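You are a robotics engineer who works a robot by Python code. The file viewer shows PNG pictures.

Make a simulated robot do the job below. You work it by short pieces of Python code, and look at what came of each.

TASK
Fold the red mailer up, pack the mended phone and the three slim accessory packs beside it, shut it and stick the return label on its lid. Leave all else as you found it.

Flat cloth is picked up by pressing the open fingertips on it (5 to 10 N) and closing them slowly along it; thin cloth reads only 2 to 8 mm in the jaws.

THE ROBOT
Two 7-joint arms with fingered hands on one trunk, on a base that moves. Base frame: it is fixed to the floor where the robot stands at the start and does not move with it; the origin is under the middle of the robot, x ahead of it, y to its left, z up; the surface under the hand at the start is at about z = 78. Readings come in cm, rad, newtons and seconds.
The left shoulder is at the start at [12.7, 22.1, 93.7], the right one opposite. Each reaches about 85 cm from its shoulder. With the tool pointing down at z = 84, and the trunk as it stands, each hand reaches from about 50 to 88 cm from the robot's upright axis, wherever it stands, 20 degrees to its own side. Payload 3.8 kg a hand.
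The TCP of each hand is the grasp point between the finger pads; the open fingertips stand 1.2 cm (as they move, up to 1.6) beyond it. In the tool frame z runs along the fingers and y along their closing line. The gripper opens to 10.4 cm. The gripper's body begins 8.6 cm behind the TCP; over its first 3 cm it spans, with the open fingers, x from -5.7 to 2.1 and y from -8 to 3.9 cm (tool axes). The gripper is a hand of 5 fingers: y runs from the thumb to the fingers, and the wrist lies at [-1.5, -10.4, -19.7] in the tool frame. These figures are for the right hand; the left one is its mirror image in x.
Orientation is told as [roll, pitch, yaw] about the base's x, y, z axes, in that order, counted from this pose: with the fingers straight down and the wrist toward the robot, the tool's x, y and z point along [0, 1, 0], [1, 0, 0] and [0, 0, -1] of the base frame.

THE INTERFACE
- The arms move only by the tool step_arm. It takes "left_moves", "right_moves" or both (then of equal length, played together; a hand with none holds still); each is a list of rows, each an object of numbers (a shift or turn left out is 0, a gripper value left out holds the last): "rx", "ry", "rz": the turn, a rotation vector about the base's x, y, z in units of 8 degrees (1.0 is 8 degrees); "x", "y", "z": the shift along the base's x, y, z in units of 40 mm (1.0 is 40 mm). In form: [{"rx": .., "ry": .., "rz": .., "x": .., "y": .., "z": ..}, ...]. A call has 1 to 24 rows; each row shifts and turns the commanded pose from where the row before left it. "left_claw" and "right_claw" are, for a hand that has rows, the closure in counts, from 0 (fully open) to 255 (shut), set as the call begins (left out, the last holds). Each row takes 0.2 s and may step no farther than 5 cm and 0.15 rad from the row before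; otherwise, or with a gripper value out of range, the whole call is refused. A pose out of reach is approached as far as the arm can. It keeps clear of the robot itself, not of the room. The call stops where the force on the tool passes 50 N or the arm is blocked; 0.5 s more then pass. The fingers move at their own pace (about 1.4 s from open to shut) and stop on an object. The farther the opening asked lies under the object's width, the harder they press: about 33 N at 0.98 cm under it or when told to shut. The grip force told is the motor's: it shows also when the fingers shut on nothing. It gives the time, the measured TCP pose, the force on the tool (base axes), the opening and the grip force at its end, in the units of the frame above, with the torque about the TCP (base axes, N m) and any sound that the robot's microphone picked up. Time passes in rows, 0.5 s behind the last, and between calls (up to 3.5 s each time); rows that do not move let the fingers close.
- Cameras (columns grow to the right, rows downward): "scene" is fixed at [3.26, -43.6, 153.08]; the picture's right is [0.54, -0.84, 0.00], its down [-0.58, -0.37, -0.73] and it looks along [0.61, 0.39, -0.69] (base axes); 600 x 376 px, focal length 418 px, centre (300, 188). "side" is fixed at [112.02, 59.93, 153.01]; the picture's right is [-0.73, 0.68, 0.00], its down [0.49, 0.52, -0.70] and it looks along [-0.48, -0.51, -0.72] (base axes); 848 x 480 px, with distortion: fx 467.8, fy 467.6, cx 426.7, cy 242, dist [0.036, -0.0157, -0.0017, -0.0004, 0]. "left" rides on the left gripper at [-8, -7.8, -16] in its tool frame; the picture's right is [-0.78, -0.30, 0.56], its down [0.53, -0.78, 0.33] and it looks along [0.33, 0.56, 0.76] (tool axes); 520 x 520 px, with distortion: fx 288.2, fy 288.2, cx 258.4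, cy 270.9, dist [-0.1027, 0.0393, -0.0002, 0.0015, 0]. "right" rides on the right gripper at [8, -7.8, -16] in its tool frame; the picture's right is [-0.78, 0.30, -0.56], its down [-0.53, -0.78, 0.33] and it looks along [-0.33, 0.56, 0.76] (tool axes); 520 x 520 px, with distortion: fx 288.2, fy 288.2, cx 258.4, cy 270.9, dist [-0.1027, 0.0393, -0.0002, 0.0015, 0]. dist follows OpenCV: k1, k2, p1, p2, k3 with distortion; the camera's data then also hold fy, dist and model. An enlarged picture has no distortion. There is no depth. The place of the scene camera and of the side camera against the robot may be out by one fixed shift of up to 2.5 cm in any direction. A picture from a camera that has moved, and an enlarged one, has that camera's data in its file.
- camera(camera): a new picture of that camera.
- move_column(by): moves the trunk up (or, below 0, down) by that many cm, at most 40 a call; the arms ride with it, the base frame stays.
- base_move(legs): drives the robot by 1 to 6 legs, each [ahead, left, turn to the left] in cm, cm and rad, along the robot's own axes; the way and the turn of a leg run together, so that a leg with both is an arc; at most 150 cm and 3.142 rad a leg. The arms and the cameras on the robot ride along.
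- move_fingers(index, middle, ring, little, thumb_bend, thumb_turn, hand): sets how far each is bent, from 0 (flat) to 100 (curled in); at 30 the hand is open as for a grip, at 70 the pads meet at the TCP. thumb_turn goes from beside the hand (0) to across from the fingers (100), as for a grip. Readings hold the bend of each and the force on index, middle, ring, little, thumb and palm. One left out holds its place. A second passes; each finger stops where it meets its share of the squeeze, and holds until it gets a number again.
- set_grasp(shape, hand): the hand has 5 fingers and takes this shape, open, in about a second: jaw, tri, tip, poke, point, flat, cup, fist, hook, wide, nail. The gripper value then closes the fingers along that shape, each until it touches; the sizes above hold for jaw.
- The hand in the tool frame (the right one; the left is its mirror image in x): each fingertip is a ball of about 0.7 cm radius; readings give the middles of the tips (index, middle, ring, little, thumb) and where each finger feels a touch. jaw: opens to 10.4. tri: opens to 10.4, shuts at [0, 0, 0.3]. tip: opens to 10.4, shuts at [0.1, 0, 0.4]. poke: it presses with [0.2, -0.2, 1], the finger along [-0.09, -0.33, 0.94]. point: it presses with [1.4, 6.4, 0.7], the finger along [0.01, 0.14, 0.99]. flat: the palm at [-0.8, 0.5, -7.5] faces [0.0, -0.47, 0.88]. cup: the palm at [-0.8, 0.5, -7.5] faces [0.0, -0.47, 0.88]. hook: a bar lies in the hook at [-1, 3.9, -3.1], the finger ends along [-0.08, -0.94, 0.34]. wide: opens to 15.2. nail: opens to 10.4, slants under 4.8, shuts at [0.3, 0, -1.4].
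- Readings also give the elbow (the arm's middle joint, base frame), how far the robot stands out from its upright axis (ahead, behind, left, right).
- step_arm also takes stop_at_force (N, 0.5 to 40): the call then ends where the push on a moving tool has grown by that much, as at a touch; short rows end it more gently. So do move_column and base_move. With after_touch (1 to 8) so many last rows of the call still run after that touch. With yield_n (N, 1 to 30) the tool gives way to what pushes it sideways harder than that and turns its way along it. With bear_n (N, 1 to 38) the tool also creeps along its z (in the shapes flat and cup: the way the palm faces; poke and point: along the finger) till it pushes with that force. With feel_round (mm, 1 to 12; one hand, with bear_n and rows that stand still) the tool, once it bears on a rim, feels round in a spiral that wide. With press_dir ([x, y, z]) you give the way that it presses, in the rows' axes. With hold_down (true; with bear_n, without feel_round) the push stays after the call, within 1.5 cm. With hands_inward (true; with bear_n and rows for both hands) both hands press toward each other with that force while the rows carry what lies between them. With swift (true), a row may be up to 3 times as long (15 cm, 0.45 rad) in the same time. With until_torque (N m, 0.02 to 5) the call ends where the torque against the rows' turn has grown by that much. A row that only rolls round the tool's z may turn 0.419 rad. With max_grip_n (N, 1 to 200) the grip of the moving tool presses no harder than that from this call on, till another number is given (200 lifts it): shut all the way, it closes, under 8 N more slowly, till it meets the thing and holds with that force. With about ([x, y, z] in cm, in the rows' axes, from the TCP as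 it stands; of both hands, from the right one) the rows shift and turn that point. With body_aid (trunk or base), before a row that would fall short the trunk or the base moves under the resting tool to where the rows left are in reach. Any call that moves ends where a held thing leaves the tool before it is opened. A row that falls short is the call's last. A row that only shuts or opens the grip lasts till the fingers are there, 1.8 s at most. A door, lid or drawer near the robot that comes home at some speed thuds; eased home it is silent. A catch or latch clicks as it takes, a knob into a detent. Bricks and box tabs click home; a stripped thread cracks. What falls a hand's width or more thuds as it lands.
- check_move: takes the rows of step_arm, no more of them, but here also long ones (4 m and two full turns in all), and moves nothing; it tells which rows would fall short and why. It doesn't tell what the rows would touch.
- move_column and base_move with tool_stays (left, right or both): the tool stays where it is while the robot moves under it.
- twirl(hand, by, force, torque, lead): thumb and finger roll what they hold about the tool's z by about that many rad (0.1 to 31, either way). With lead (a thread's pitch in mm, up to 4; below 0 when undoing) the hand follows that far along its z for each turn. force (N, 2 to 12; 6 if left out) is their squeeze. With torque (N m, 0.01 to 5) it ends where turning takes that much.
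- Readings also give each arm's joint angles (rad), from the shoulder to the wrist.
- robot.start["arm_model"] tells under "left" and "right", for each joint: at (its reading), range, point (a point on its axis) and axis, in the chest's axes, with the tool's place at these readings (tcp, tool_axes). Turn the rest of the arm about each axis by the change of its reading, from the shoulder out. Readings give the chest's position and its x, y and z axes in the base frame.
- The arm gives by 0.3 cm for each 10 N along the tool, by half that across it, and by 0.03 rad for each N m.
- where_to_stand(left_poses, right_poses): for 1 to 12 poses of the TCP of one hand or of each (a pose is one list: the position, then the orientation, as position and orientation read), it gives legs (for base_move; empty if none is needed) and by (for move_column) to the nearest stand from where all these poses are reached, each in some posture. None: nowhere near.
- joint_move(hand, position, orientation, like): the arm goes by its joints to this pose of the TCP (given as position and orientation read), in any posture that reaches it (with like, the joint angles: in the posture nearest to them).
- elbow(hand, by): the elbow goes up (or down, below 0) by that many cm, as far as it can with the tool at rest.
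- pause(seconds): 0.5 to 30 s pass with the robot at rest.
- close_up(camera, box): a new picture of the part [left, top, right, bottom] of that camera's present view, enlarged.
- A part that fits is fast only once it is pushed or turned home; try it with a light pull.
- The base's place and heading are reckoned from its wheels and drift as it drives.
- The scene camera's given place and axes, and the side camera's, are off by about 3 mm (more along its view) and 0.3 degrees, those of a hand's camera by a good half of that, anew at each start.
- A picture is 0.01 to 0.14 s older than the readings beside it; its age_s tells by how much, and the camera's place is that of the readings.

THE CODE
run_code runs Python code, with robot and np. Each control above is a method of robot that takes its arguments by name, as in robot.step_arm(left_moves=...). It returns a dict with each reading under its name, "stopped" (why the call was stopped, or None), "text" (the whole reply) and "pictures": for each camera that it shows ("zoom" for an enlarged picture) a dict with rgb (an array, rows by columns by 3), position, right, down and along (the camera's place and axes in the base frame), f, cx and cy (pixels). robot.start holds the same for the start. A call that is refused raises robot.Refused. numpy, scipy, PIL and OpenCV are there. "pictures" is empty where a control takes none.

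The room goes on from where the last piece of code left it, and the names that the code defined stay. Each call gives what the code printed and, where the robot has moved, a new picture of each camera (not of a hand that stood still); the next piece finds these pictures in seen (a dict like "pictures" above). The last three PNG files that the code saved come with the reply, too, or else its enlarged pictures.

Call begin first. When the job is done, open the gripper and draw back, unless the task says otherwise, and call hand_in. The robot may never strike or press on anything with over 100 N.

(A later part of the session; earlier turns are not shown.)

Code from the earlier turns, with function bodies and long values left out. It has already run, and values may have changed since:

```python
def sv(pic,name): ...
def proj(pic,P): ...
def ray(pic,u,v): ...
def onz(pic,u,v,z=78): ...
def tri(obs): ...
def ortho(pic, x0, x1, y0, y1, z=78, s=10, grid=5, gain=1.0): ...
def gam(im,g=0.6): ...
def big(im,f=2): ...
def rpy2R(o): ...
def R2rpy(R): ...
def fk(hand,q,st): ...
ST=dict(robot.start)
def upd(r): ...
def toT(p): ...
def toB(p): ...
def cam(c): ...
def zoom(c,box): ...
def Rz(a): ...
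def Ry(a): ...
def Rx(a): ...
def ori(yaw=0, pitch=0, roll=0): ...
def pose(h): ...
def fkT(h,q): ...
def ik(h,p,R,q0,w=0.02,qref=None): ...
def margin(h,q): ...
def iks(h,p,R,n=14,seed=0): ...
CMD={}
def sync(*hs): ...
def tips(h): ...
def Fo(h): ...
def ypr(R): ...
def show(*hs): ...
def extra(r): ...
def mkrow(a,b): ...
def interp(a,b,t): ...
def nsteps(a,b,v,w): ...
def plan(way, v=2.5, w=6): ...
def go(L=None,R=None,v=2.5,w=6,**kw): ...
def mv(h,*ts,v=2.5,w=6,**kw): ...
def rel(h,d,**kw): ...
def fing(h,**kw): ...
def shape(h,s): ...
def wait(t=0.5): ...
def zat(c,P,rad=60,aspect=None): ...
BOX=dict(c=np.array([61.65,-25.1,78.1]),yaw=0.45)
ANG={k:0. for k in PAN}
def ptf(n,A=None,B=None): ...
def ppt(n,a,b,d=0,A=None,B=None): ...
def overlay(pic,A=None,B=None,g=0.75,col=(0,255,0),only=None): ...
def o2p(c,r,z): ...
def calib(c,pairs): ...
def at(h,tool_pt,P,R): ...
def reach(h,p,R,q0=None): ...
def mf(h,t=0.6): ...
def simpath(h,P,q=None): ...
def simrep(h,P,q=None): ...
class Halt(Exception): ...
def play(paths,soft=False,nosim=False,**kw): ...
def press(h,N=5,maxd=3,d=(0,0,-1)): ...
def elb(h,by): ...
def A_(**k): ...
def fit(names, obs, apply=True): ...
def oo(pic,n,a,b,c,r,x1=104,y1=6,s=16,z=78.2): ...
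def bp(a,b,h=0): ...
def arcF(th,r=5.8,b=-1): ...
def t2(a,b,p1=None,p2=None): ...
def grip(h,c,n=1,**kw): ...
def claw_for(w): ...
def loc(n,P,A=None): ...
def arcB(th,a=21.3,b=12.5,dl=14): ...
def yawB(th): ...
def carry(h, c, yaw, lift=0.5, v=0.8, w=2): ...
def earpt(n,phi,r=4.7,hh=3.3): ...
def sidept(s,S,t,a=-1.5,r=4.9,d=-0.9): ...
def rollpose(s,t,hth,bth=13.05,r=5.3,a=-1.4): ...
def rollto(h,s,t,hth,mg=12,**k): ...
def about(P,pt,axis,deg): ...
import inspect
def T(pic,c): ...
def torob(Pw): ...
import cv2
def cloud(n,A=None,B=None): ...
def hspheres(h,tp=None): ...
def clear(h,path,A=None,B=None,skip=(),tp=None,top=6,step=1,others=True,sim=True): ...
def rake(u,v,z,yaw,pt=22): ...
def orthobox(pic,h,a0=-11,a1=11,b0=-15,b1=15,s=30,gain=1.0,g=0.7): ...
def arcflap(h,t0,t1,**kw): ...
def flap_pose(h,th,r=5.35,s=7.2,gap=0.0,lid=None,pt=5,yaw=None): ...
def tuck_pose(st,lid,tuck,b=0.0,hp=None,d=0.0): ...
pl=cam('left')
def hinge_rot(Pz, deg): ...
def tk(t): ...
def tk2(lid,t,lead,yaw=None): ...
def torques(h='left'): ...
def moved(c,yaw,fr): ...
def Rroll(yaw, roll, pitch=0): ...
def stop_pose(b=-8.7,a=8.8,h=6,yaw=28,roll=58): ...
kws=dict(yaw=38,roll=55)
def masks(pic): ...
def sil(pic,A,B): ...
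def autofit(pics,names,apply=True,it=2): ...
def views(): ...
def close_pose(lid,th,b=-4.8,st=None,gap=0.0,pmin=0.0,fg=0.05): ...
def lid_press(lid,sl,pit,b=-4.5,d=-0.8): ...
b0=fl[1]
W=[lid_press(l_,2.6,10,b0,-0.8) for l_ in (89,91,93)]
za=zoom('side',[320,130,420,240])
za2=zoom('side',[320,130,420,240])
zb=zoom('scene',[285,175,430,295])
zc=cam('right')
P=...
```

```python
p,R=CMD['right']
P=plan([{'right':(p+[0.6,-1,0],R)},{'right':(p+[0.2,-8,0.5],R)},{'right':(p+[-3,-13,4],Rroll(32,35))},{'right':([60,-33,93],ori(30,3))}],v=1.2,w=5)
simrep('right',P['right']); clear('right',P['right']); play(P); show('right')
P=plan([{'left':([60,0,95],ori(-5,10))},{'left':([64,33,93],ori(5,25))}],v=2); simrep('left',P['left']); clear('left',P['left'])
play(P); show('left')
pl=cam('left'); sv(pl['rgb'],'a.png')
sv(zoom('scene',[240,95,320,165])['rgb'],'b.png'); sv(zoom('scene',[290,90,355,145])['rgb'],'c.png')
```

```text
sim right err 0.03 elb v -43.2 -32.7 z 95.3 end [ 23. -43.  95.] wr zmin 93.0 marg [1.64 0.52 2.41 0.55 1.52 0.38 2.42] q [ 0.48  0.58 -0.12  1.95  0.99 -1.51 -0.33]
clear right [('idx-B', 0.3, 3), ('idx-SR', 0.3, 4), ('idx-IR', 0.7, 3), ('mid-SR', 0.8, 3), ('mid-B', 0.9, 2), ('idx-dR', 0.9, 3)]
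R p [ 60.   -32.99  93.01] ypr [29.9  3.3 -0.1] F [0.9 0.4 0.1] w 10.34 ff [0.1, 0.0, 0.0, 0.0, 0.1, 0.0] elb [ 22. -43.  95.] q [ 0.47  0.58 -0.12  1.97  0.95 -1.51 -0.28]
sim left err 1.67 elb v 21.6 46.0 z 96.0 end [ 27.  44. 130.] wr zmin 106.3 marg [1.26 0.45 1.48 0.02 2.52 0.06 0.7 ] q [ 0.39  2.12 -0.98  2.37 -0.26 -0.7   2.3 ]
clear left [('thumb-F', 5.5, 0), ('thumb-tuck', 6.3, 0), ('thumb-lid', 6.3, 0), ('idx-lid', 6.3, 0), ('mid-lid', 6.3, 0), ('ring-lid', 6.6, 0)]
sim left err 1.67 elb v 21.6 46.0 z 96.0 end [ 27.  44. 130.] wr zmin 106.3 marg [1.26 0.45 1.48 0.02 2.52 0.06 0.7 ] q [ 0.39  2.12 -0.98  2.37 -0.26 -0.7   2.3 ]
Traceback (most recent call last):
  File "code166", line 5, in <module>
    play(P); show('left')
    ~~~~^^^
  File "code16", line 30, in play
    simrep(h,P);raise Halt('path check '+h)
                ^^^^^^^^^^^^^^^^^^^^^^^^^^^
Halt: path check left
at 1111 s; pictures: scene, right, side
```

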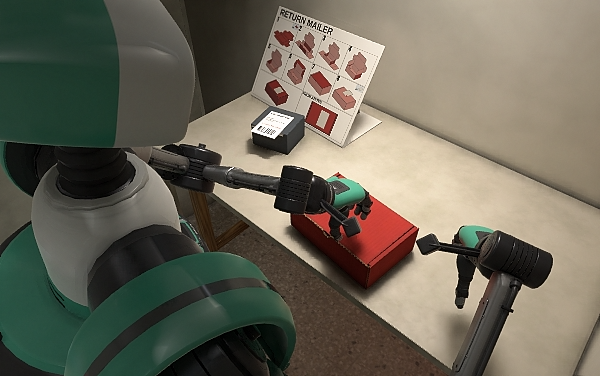

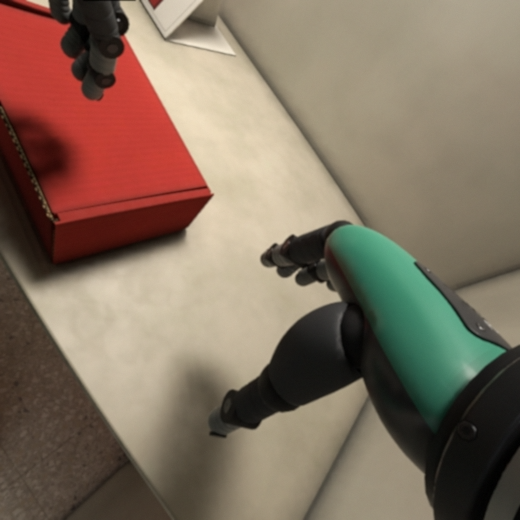

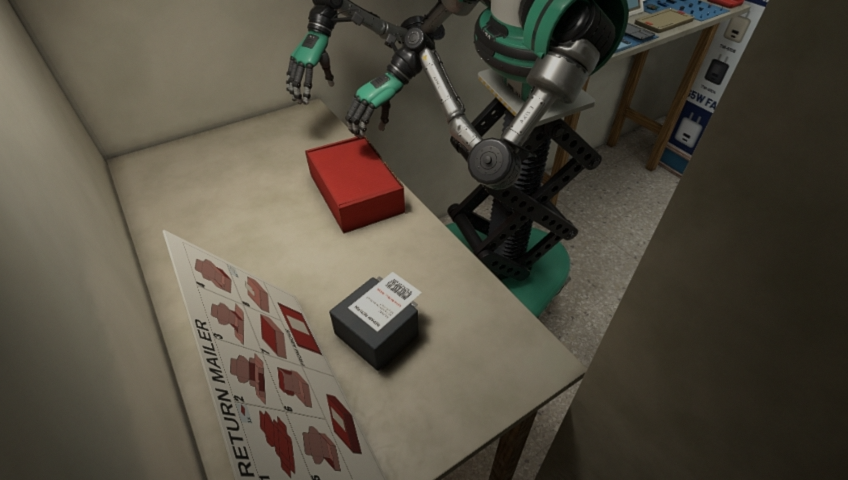

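```python
P=plan([{'left':([64,-2,94],ori(5,8))},{'left':([68,16,88],ori(42,12))}],v=2); simrep('left',P['left']); clear('left',P['left'])
play(P); show('left')
pl=cam('left'); sv(zat('left',np.array([74,30,84.]),9)['rgb'],'a.png')
sv(zoom('scene',[240,95,320,165])['rgb'],'b.png'); sv(zat('left',np.array([92,24,83.]),11)['rgb'],'c.png')
```

```text
sim left err 0.0 elb v 21.0 33.8 z 96.0 end [39. 34. 98.] wr zmin 105.0 marg [1.72 0.73 1.49 0.33 2.74 0.06 1.47] q [ 0.57  0.75 -0.68  2.06 -0.01 -1.94  1.53]
clear left [('thumb-SL', 3.5, 12), ('thumb-IL', 3.7, 11), ('thumb-dL', 4.0, 11), ('thumb-lid', 4.0, 11), ('thumb-F', 5.2, 1), ('idx-SL', 5.3, 10)]
L p [68.07 16.21 88.34] ypr [42.1 11.9  0.3] F [ 0.3  0.3 -0.8] w 5.36 ff [0.1, 0.1, 0.0, 0.0, 0.0, 0.0] elb [39. 34. 98.] q [ 0.56  0.78 -0.67  2.09  0.02 -1.92  1.5 ]
at 1115 s; pictures: scene, left, side, a.png, b.png, c.png
```

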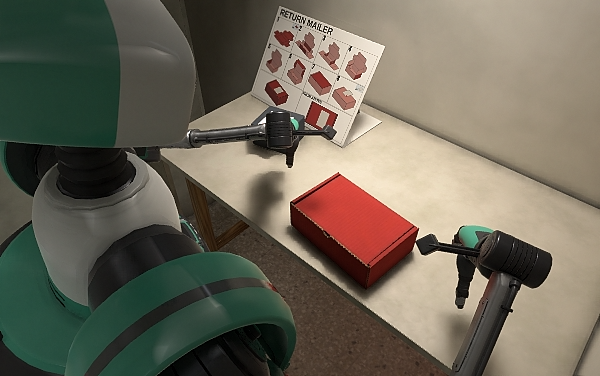

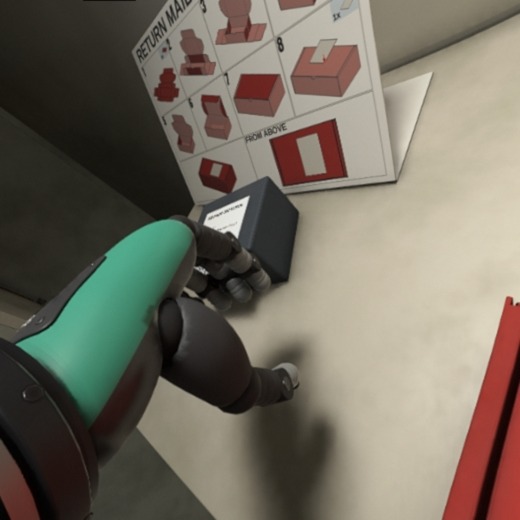

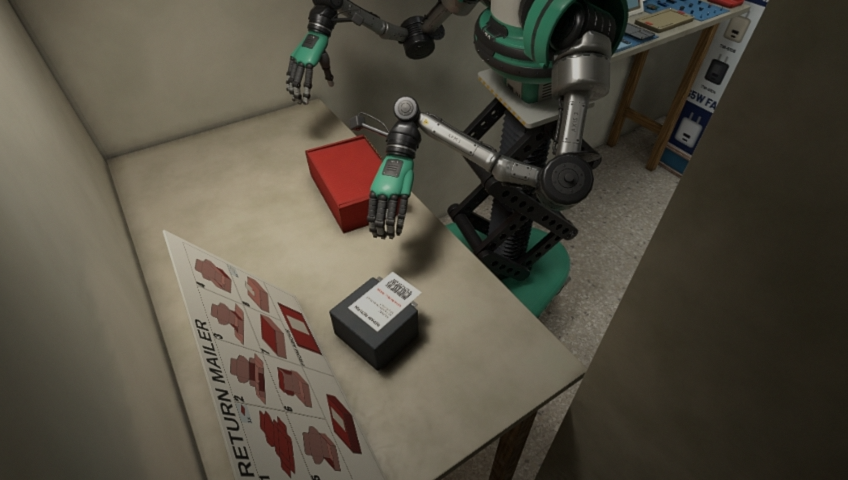

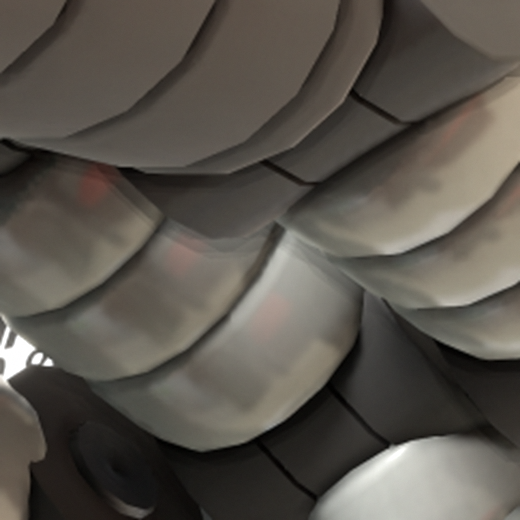

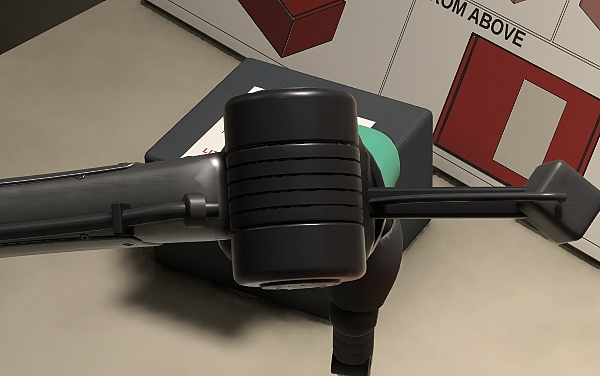

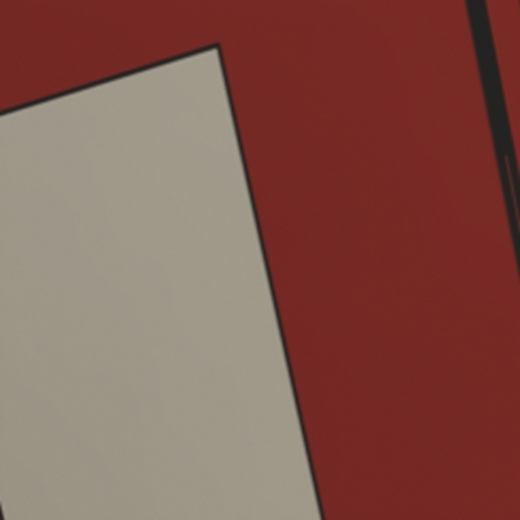

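```python
zc=zoom('left',[255,100,365,210]); sv(gam(zc['rgb'],0.7),'a.png')
sv(gam(zoom('left',[270,0,390,120])['rgb'],0.7),'b.png')
zs2=zoom('side',[325,262,435,375]); sv(gam(zs2['rgb'],0.6),'c.png')
```

```text
at 1115 s; pictures: a.png, b.png, c.png
```

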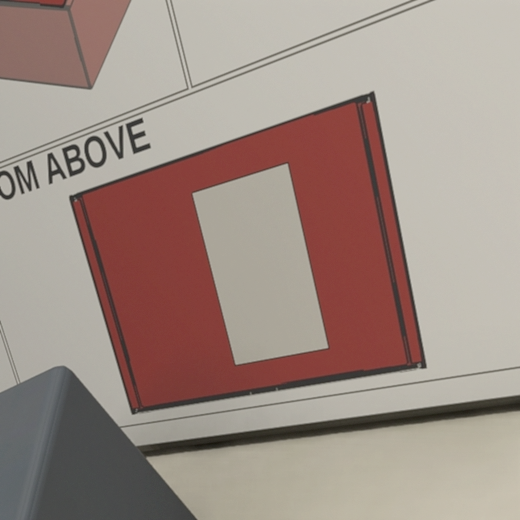

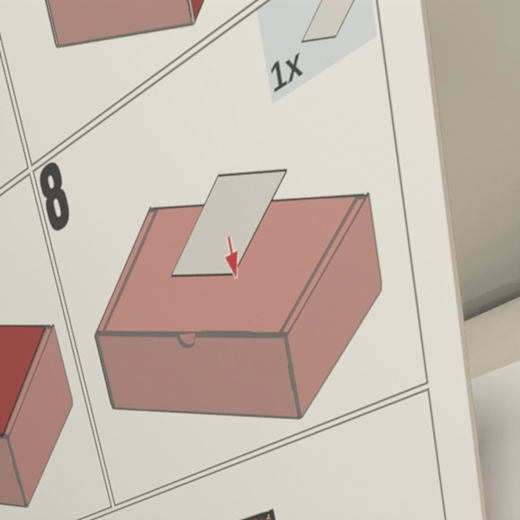

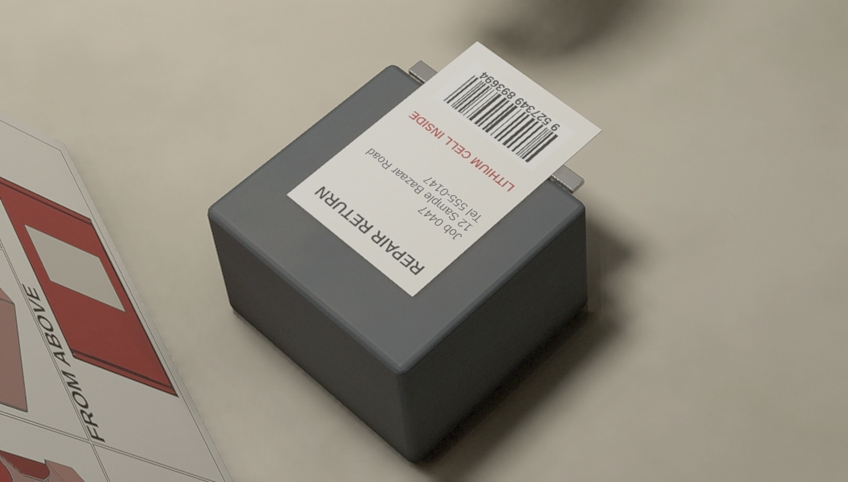

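```python
H=cv2.getPerspectiveTransform(np.float32([(70,197),(374,92),(426,367),(133,414)]),np.float32([(8,12.25),(8,-12.25),(-8.1,-12.25),(-8.1,12.25)]))
print(np.round(cv2.perspectiveTransform(np.float32([[(193,194),(288,163),(329,348),(234,365)]]),H),2))
mv('left',([66,16,92],ori(15,12)),v=2)
r=robot.base_move(legs=[[-9.8,-2.04,0]]); upd(r); print(r['stopped'], r['robot x, y, heading'], r['chest position'])
sync('left','right'); show('left','right')
zs2=zoom('side',[325,262,435,375]); zb=zoom('scene',[240,95,320,165])
sv(gam(zb['rgb'],0.6),'b.png'); sv(gam(zs2['rgb'],0.6),'c.png'); sv(overlay(cam('right')),'a.png')
```

```text
[[[ 5.7   1.77]
  [ 5.76 -5.75]
  [-5.85 -5.77]
  [-5.82  1.94]]]
None [4.41, -3.55, -0.381] [5.34, -3.98, 117.57]
L p [56.5  16.12 91.9 ] ypr [15.1 11.7  0.2] F [-0.8  0.1 -0.4] w 5.36 ff [0.1, 0.1, 0.0, 0.0, 0.0, 0.0] elb [ 25.  42. 104.] q [ 0.42  1.12 -0.5   2.35  0.32 -1.55  1.3 ]
R p [ 50.75 -32.97  92.77] ypr [29.9  3.   0.1] F [ 0.9 -0.3 -0.1] w 10.34 ff [0.0, 0.0, 0.0, 0.0, 0.1, 0.1] elb [ 13. -43.  95.] q [ 0.47  0.58 -0.12  1.97  0.95 -1.51 -0.28]
at 1117 s; pictures: scene, right, left, side, b.png, c.png, a.png
```

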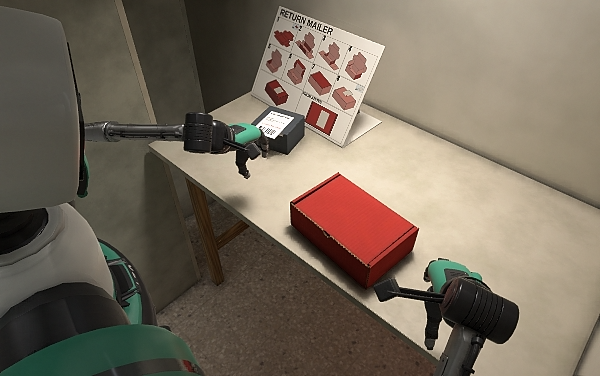

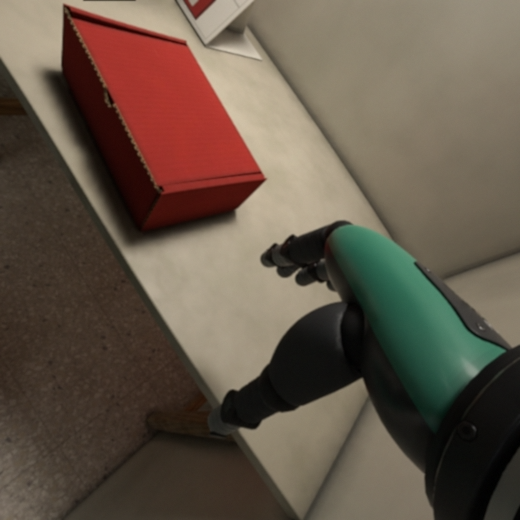

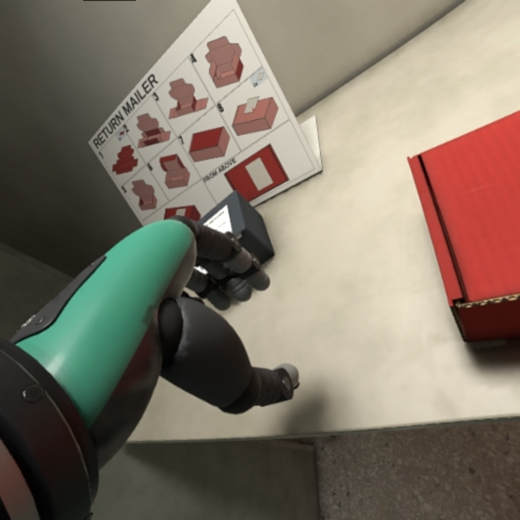

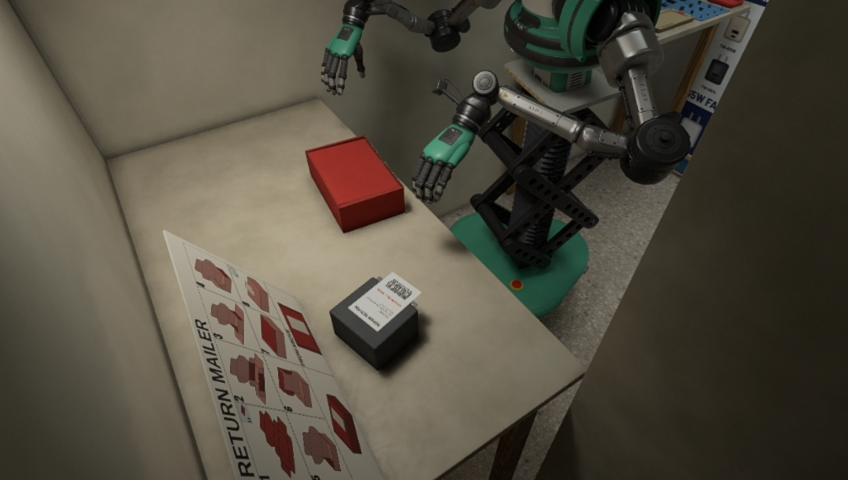

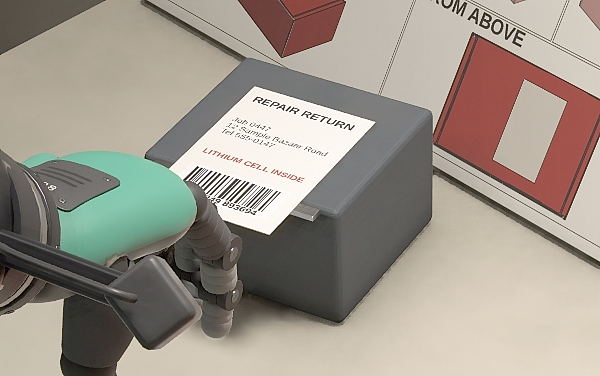

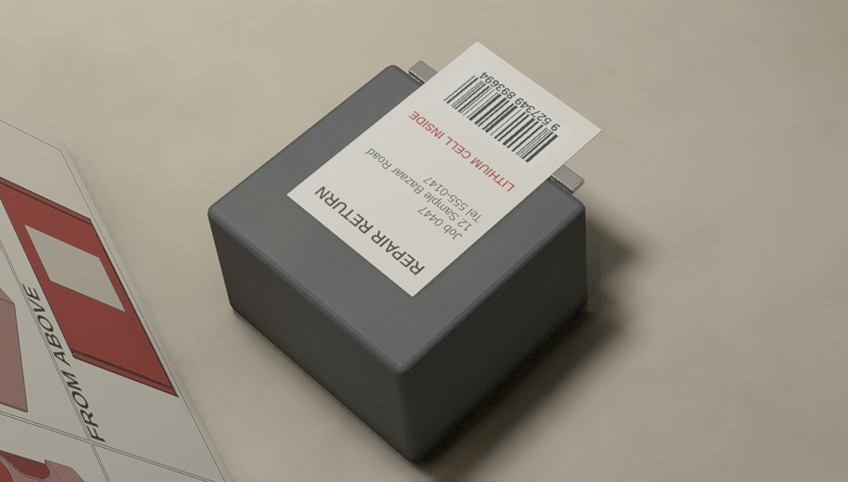

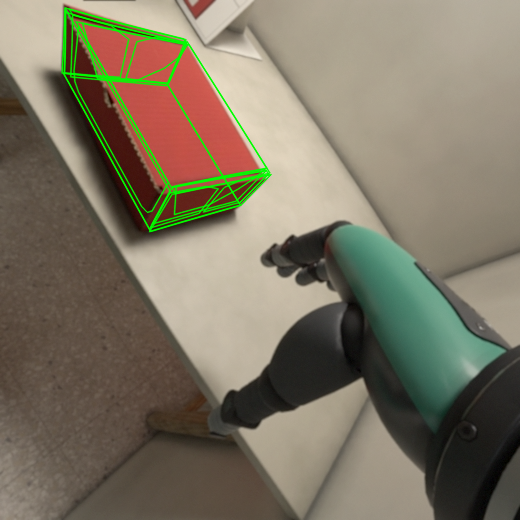

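```python
V=views(); autofit(V,['u','v','yaw'])
pr=cam('right'); pl=cam('left')
Bk=dict(c=BOX['c'].copy(),yaw=BOX['yaw'])
autofit([pr,pl],['u','v','yaw'],apply=False)
sv(np.hstack([overlay(pr),overlay(pl)]),'a.png')
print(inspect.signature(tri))
for nm,a_,b_ in (('near-right',(476,42),(269,235)),('far-left',(413,297),(252,86)),('far-right',(287,194),(376,121))):
    try: print(nm, tri([(zs2,*a_),(zb,*b_)]))
    except Exception as e: print(nm, tri(zs2,a_,zb,b_))
for a_ in ((476,42),(601,130),(413,297),(287,194),(420,61),(584,182)): print(np.round(onz(zs2,*a_,85.35),2))
```

```text
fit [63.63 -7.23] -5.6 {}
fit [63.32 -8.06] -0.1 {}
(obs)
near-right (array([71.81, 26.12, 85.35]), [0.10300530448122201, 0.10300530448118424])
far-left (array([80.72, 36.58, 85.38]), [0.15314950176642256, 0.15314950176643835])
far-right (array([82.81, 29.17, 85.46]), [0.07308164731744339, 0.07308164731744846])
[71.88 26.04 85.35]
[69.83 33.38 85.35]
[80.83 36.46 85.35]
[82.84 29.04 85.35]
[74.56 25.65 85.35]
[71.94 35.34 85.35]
at 1117 s; pictures: a.png
```

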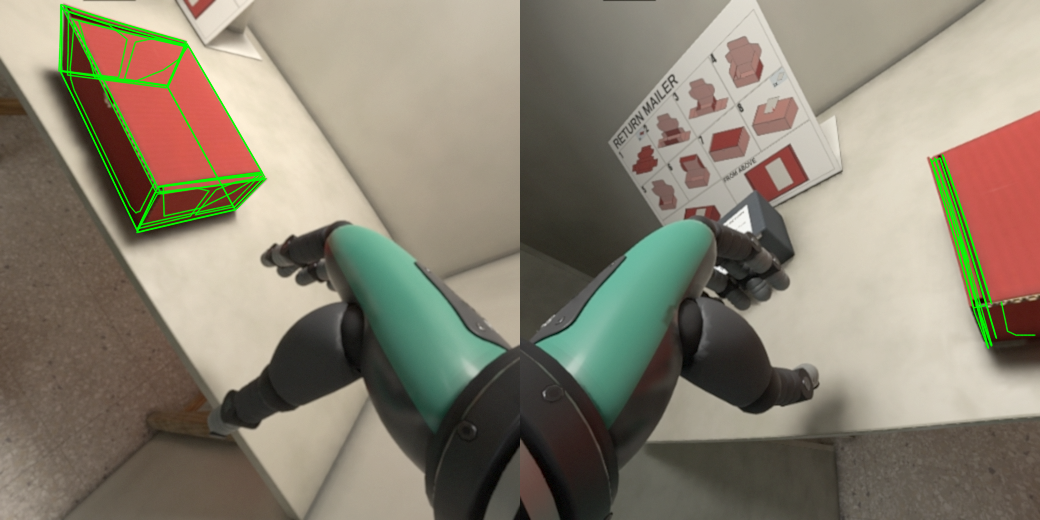

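```python
shape('left','tri'); wait(1.0); grip('left',claw_for(2.8),n=5,max_grip_n=200); print(ST['left_fingertips'],ST['left_bend'])
LY=15.3; LN=np.array([70.85,29.7,85.36]); ld=np.array([np.cos(np.radians(LY)),np.sin(np.radians(LY)),0]); ll=np.array([-ld[1],ld[0],0])
def lab_pose(s,pit=66,dz=0,side=0):
    Rr=ori(LY,pit); return (LN+ld*s+ll*side+[0,0,dz]-Rr@np.array([0.2,0,0.35]),Rr)
W=[{'left':([60,22,91],ori(15,40))},{'left':lab_pose(-5,dz=0.8)},{'left':lab_pose(-2)},{'left':lab_pose(1.35)}]
P=plan(W,v=1.2,w=5); simrep('left',P['left']); clear('left',P['left'],top=8)
# placement reach
for pit in (60,66):
    Rr=ori(BOX['yaw'],pit); reach('left',bp(-4,-1.9,12),Rr)
```

```text
[[-0.86, 2.09, 0.41], [0.9, 2.1, 0.42], [2.46, -0.67, -5.57], [3.68, -0.8, -6.19], [0.03, -2.07, 0.26]] [59.0, 59.0, 95.0, 96.0, 61.0, 100.0]
sim left err 0.02 elb v 38.4 44.2 z 98.8 end [24. 38. 99.] wr zmin 83.8 marg [1.26 1.3  1.84 0.16 1.64 0.48 0.73] q [ 0.33  0.93 -0.72  1.48 -1.22 -1.06  2.27]
clear left [('wrist-table', 1.3, 18), ('mid-disp', 1.5, 20), ('idx-disp', 1.6, 20), ('thumb-disp', 2.2, 20), ('w2-table', 2.5, 17), ('heel-table', 3.9, 17), ('cam-table', 4.3, 17), ('camarm-table', 4.6, 17)]
left err 0.0 q [ 0.64  0.5  -1.26  1.84 -1.06 -1.34  1.68] marg 0.67 elb [29.99 26.39 94.11] wr [37.34 -5.53 90.67]
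left err 0.0 q [ 0.67  0.49 -1.32  1.77 -1.18 -1.37  1.78] marg 0.63 elb [30.38 26.09 94.28] wr [37.4  -5.53 88.34]
at 1122 s; pictures: scene, right, left, side
```

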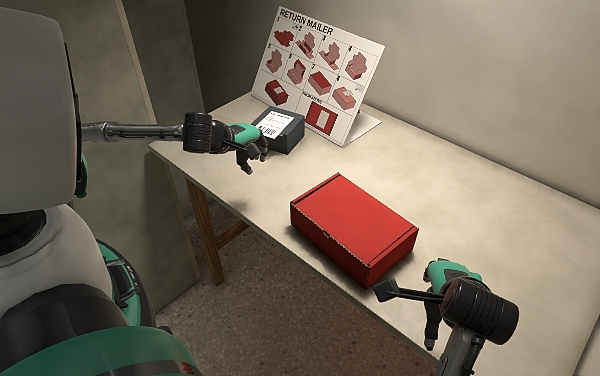

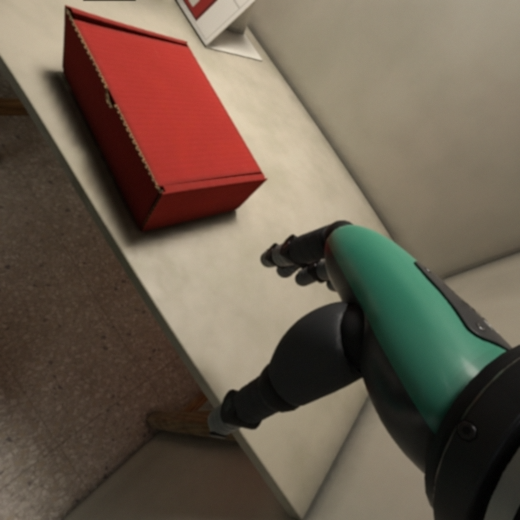

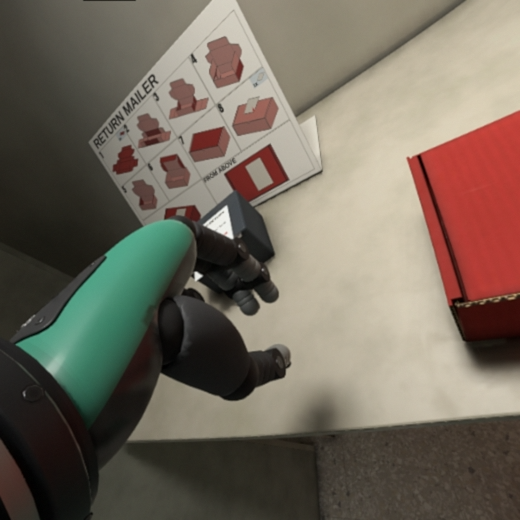

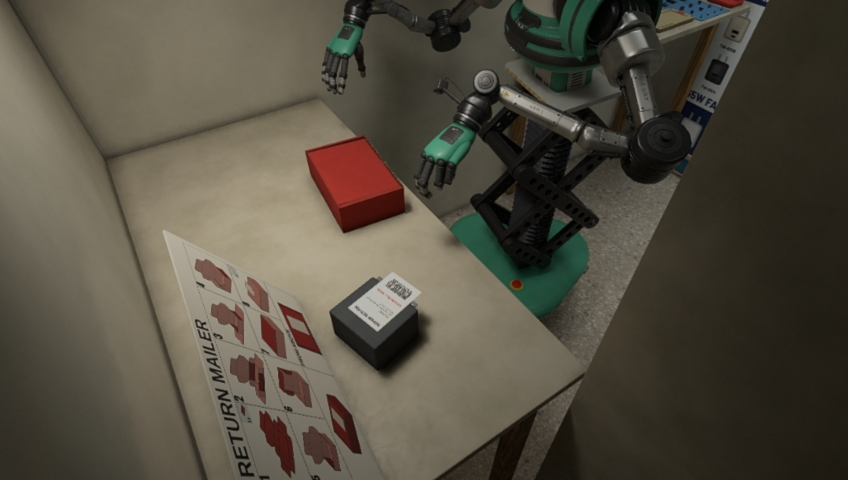

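```python
def lab_pose(s,pit=64,dz=0,side=0):
    Rr=ori(LY,pit); return (LN+ld*s+ll*side+[0,0,dz]-Rr@np.array([0.0,0,0.35]),Rr)
W=[{'left':([60,22,91],ori(15,40))},{'left':lab_pose(-5,dz=1.5)}]
play(plan(W,v=1.2,w=5))
mv('left',lab_pose(-4.5),lab_pose(-1.8),v=0.6,soft=True,stop_at_force=4); show('left')
pl=cam('left')
def mark(pic,pts,g=0.7):
    im=np.ascontiguousarray(gam(pic['rgb'],g))
    for P_ in pts:
        u_,v_=np.array(proj(pic,np.array(P_,float)[None])).ravel(); cv2.circle(im,(int(round(u_)),int(round(v_))),4,(0,255,0),1,cv2.LINE_AA)
    return im
LC=[LN+ll*3.8,LN-ll*3.8,LN-ll*3.8+ld*11.4,LN+ll*3.8+ld*11.4]
zl=zoom('left',[160,190,380,410]); sv(mark(zl,LC+list(tips('left'))),'a.png')
sv(mark(zoom('side',[340,220,500,340]),LC+list(tips('left'))),'b.png'); sv(mark(zoom('scene',[200,95,320,185]),LC+list(tips('left'))),'c.png')
```

```text
L p [68.5  29.11 85.78] ypr [15.  64.2  0.2] F [ 0.3 -0.7  0.8] w 2.67 ff [0.0, 0.0, 0.1, 0.0, 0.0, 0.0] elb [ 22.  41. 100.] q [ 0.21  1.02 -0.69  1.66 -1.16 -1.09  2.19]
at 1127 s; pictures: scene, left, side, a.png, b.png, c.png
```

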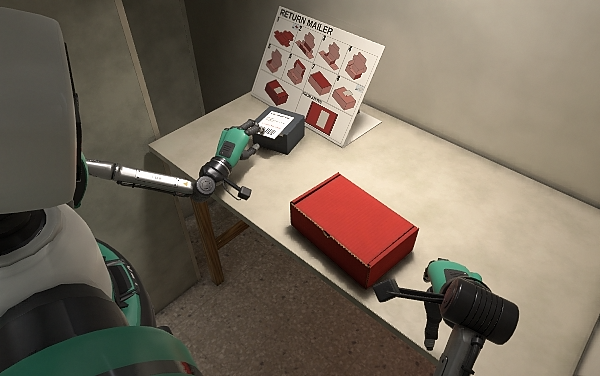

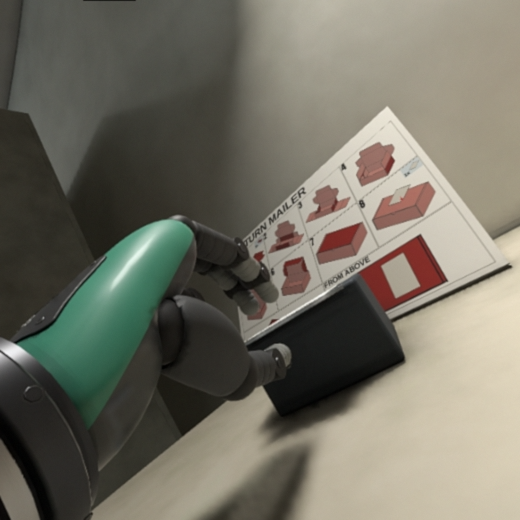

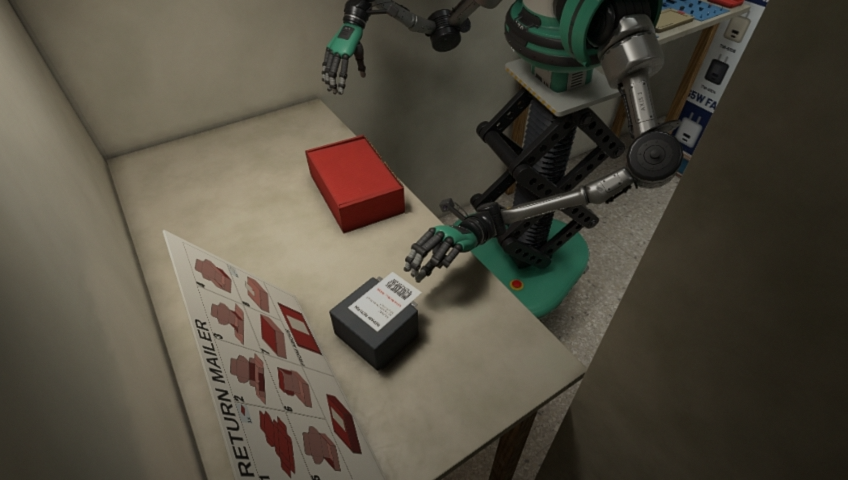

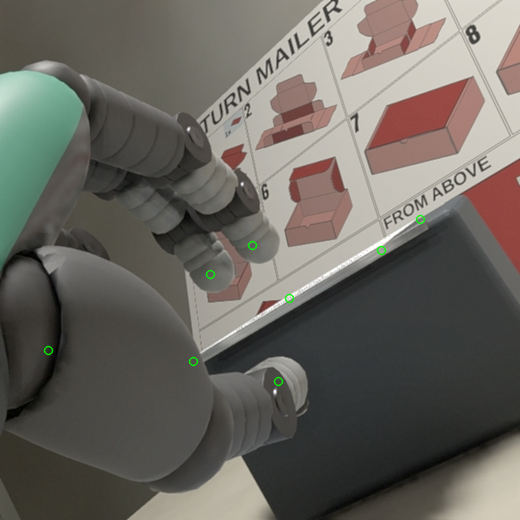

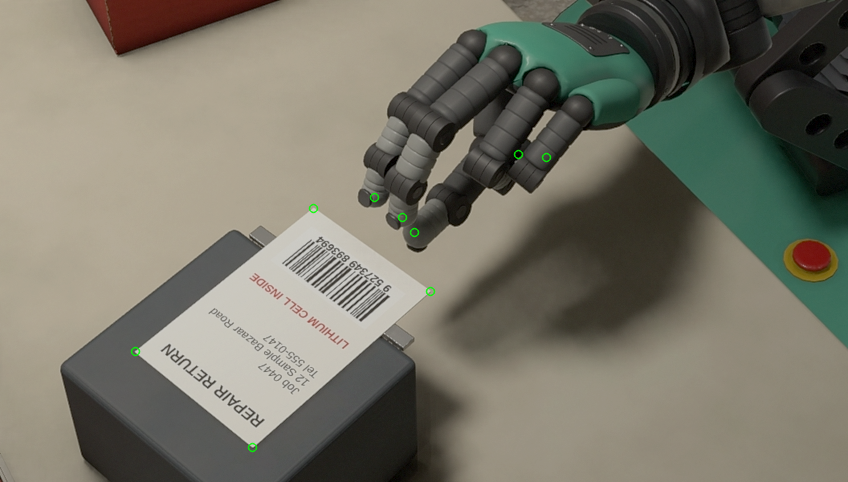

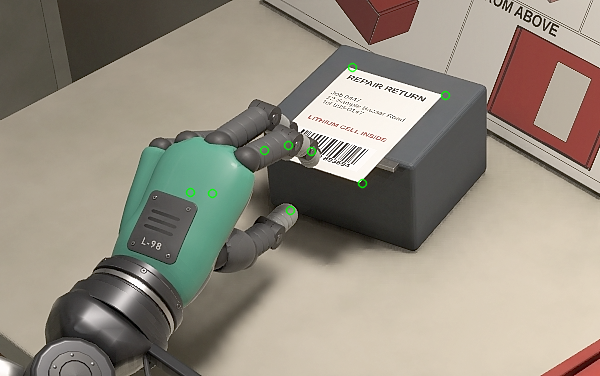

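```python
mv('left',lab_pose(1.4),v=0.4,soft=True,stop_at_force=3); show('left')
pcn=lambda: pose('left')[0]+pose('left')[1]@np.array([0,0,0.35])
err=(LN+ld*1.4)-pcn(); print(np.round(err,2))
if abs(err[2])>0.12: rel('left',[0,0,err[2]],v=0.2)
print(np.round((pcn()-LN)@np.array([ld,ll,[0,0,1]]).T,2))
grip('left',255,n=6,max_grip_n=10); show('left'); print(ST['left_touch'], ST['left_fingertips'], mf('left'))
zl=zoom('left',[160,190,380,410]); sv(mark(zl,LC),'a.png')
sv(mark(zoom('side',[320,235,480,360]),LC),'b.png'); sv(mark(zoom('scene',[210,95,320,180]),LC),'c.png')
```

```text
L p [71.6  30.17 85.82] ypr [15.  64.2  0.1] F [ 1.2  0.1 -0.6] w 2.67 ff [0.1, 0.0, 0.0, 0.0, 0.0, 0.1] elb [ 23.  39. 100.] q [ 0.29  0.97 -0.68  1.54 -1.18 -1.01  2.21]
[ 0.3  -0.18 -0.31]
[ 1.02  0.19 -0.06]
L p [71.51 30.11 85.5 ] ypr [15.  64.2  0.2] F [2.2 1.  1.9] w 0.17 ff [3.9, 4.9, 0.0, 0.0, 7.0, 0.0] elb [ 23.  39. 100.] q [ 0.29  0.96 -0.69  1.52 -1.19 -1.01  2.22]
[[-0.8, 0.32, 0.61], [0.54, 0.48, 0.85], None, None, [-0.06, -0.27, -0.33]] [[-0.79, 0.85, 0.46], [0.92, 0.82, 0.42], [2.54, -0.64, -6.31], [3.66, -0.76, -6.94], [0.02, -0.61, 0.15]] [1.74 0.92 1.95]
at 1133 s; pictures: scene, left, side, a.png, b.png, c.png
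```

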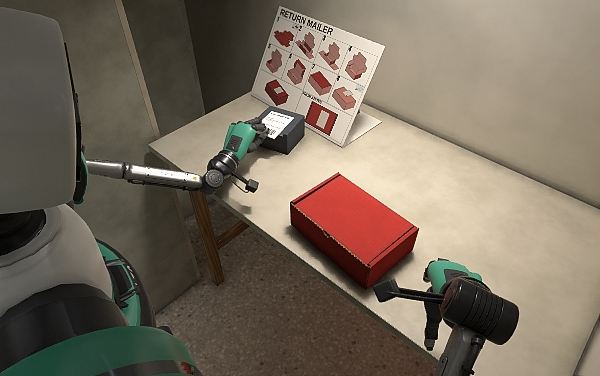

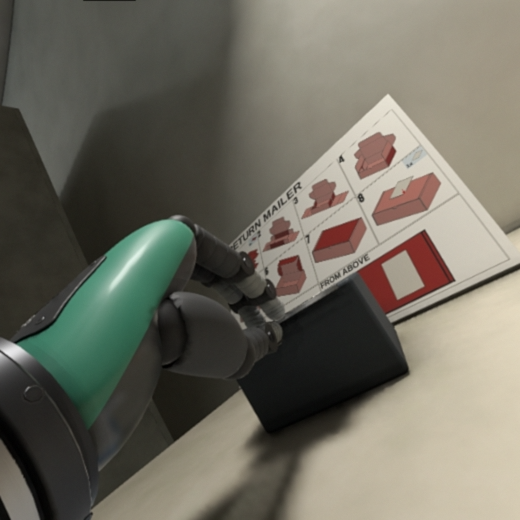

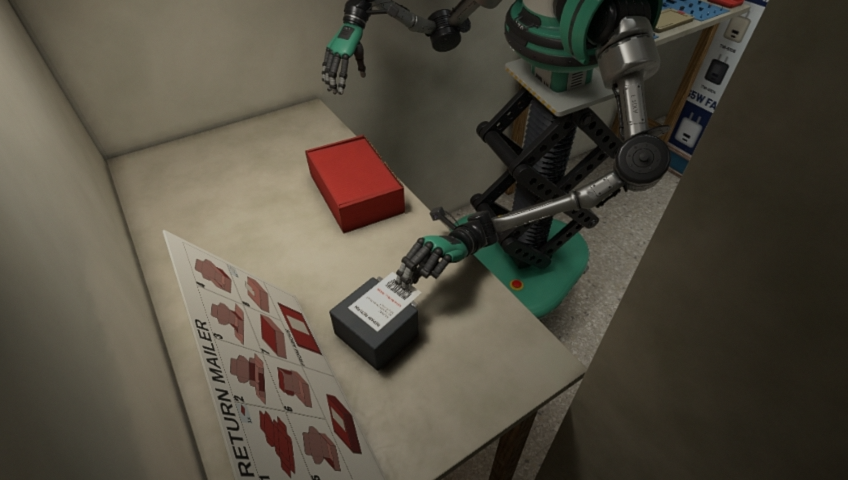

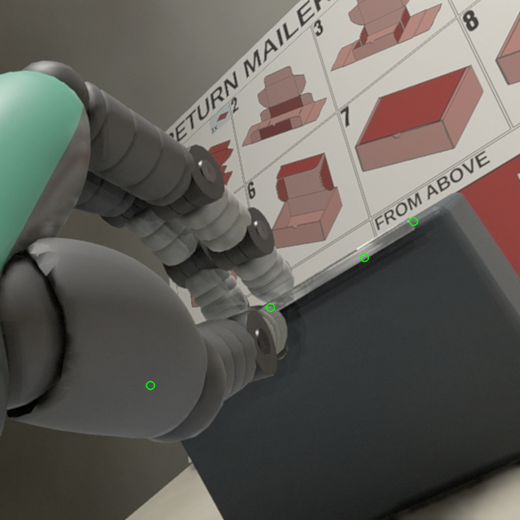

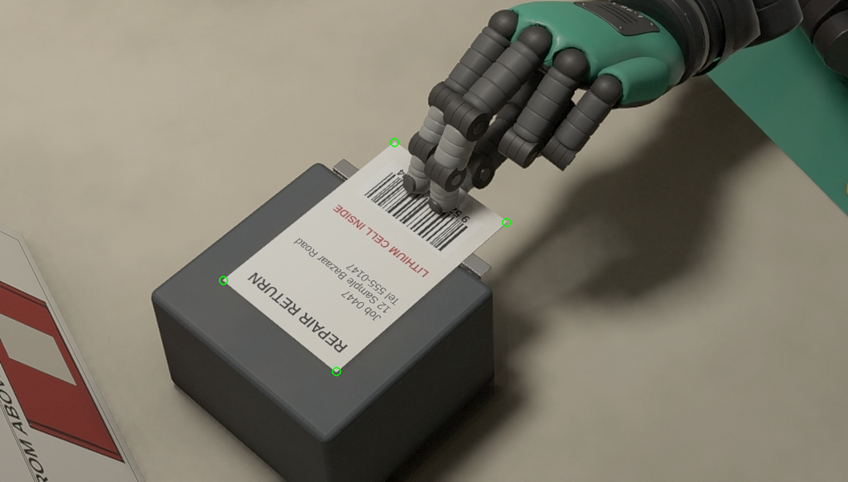

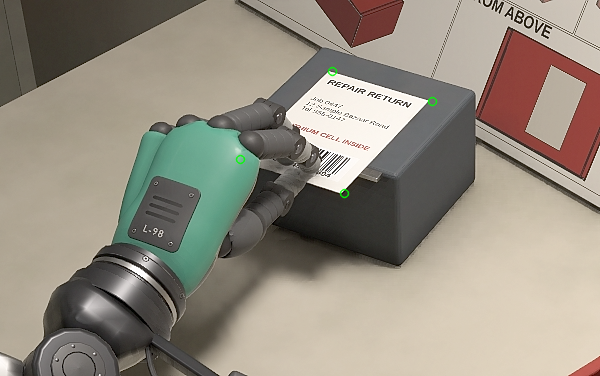

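```python
grip('left',claw_for(1.2),n=3)
rel('left',ld*0.6+[0,0,0.08],v=0.25,soft=True,stop_at_force=2.5)
print(np.round((pcn()-LN)@np.array([ld,ll,[0,0,1]]).T,2))
grip('left',255,n=5,max_grip_n=12); show('left'); print(ST['left_touch'], mf('left'))
for k in range(3):
    r=rel('left',-ld*0.15+[0,0,0.35],v=0.15,soft=True,stop_at_force=7); show('left'); print(r.get('heard') if r else None)
zl=zoom('left',[160,190,400,410]); sv(mark(zl,LC),'a.png')
sv(mark(zoom('side',[320,235,480,380]),LC),'b.png'); sv(mark(zoom('scene',[210,95,320,180]),LC),'c.png')
```

```text
[ 1.76 -0.09  0.07]
L p [72.11 30.25 85.72] ypr [15.2 64.5 -0.1] F [1.8 0.3 2.6] w 0.01 ff [6.9, 7.4, 0.1, 0.1, 11.2, 0.0] elb [23. 39. 99.] q [ 0.31  0.95 -0.69  1.5  -1.2  -1.    2.23]
[[-0.9, 0.13, 0.59], [0.42, 0.29, 1.04], None, None, [-0.07, -0.46, -0.63]] [0.04 0.73 3.63]
L p [71.89 30.12 85.85] ypr [15.8 64.4 -0.6] F [ 0.6 -0.1  1.2] w 0.01 ff [6.7, 6.3, 0.0, 0.0, 11.4, 0.0] elb [ 23.  39. 100.] q [ 0.3   0.96 -0.68  1.52 -1.19 -1.    2.22]
None
L p [71.73 30.19 86.27] ypr [15.8 64.3 -0.6] F [-0.6  0.5  1.2] w 0.01 ff [6.5, 5.6, 0.1, 0.0, 10.8, 0.0] elb [ 24.  39. 100.] q [ 0.29  0.97 -0.68  1.54 -1.18 -1.    2.21]
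None
L p [71.8  30.03 86.6 ] ypr [15.8 64.3 -0.5] F [1.4 0.2 0.3] w 0.01 ff [6.2, 4.8, 0.0, 0.1, 9.9, 0.0] elb [ 23.  39. 100.] q [ 0.29  0.98 -0.67  1.55 -1.17 -1.    2.2 ]
None
at 1142 s; pictures: scene, left, side, a.png, b.png, c.png
```

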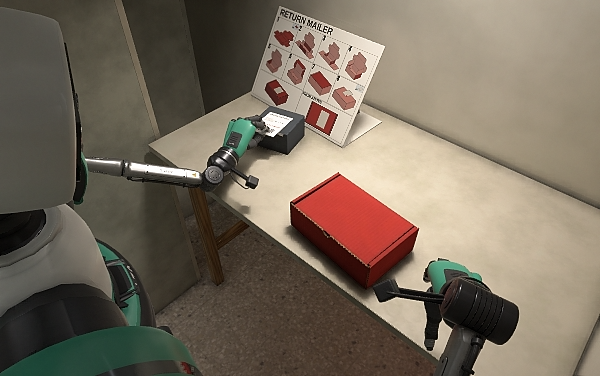

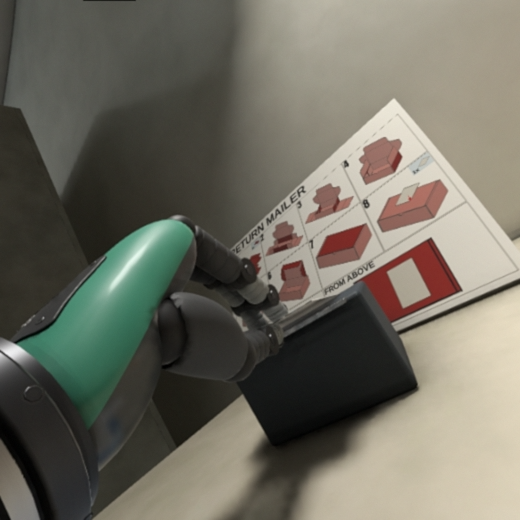

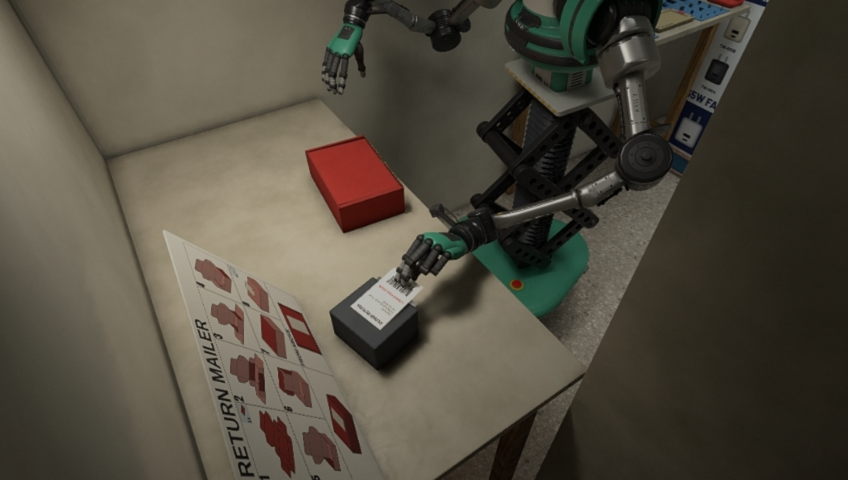

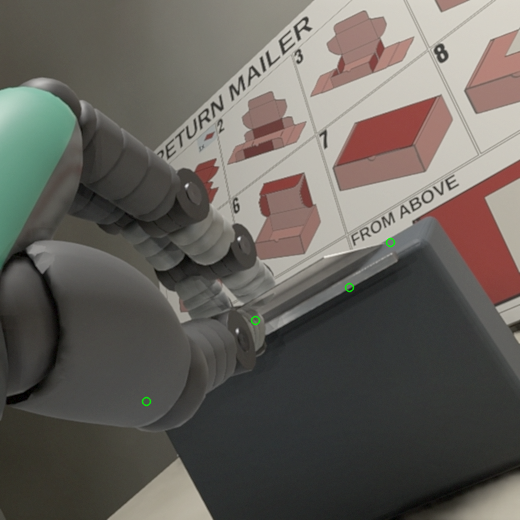

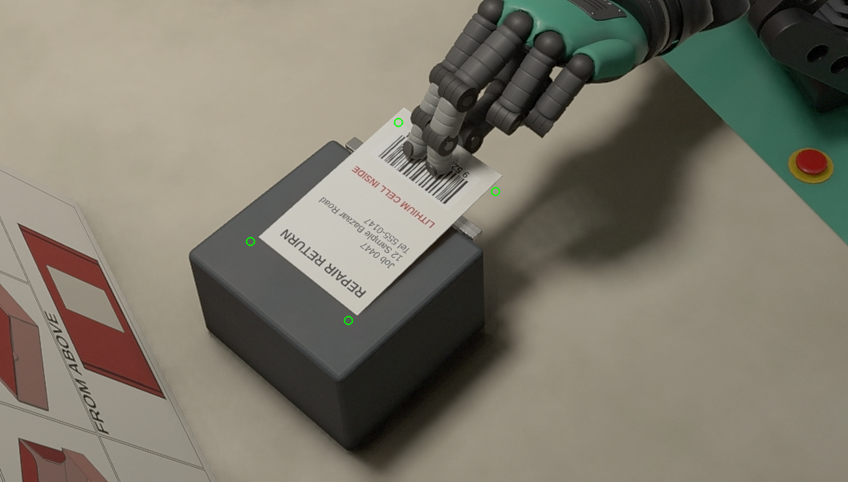

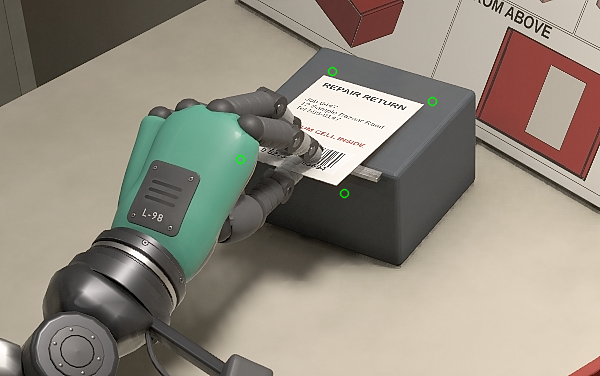

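```python
rel('left',-ld*0.5+[0,0,3.0],v=0.4,soft=True,stop_at_force=6); show('left')
rel('left',-ld*1.0+[0,0,4.0],v=0.6,soft=True,stop_at_force=6); show('left')
zl=zoom('left',[180,190,460,470]); zs2=zoom('side',[330,215,480,375]); zb=zoom('scene',[210,75,320,165])
sv(gam(zl['rgb'],0.7),'a.png'); sv(gam(zs2['rgb'],0.7),'b.png'); sv(gam(zb['rgb'],0.7),'c.png')
```

```text
L p [71.26 29.95 89.76] ypr [15.8 64.2 -0.6] F [ 0.9 -0.1 -1.6] w 0.01 ff [4.9, 4.5, 0.0, 0.1, 9.3, 0.0] elb [ 23.  41. 101.] q [ 0.26  1.04 -0.62  1.67 -1.08 -1.02  2.12]
L p [70.26 29.58 93.56] ypr [15.8 64.2 -0.7] F [-0.5  0.5  0. ] w 0.01 ff [4.7, 4.8, 0.0, 0.0, 9.6, 0.0] elb [ 23.  43. 104.] q [ 0.24  1.15 -0.59  1.81 -0.96 -1.05  2.05]
at 1146 s; pictures: scene, left, side, a.png, b.png, c.png
```

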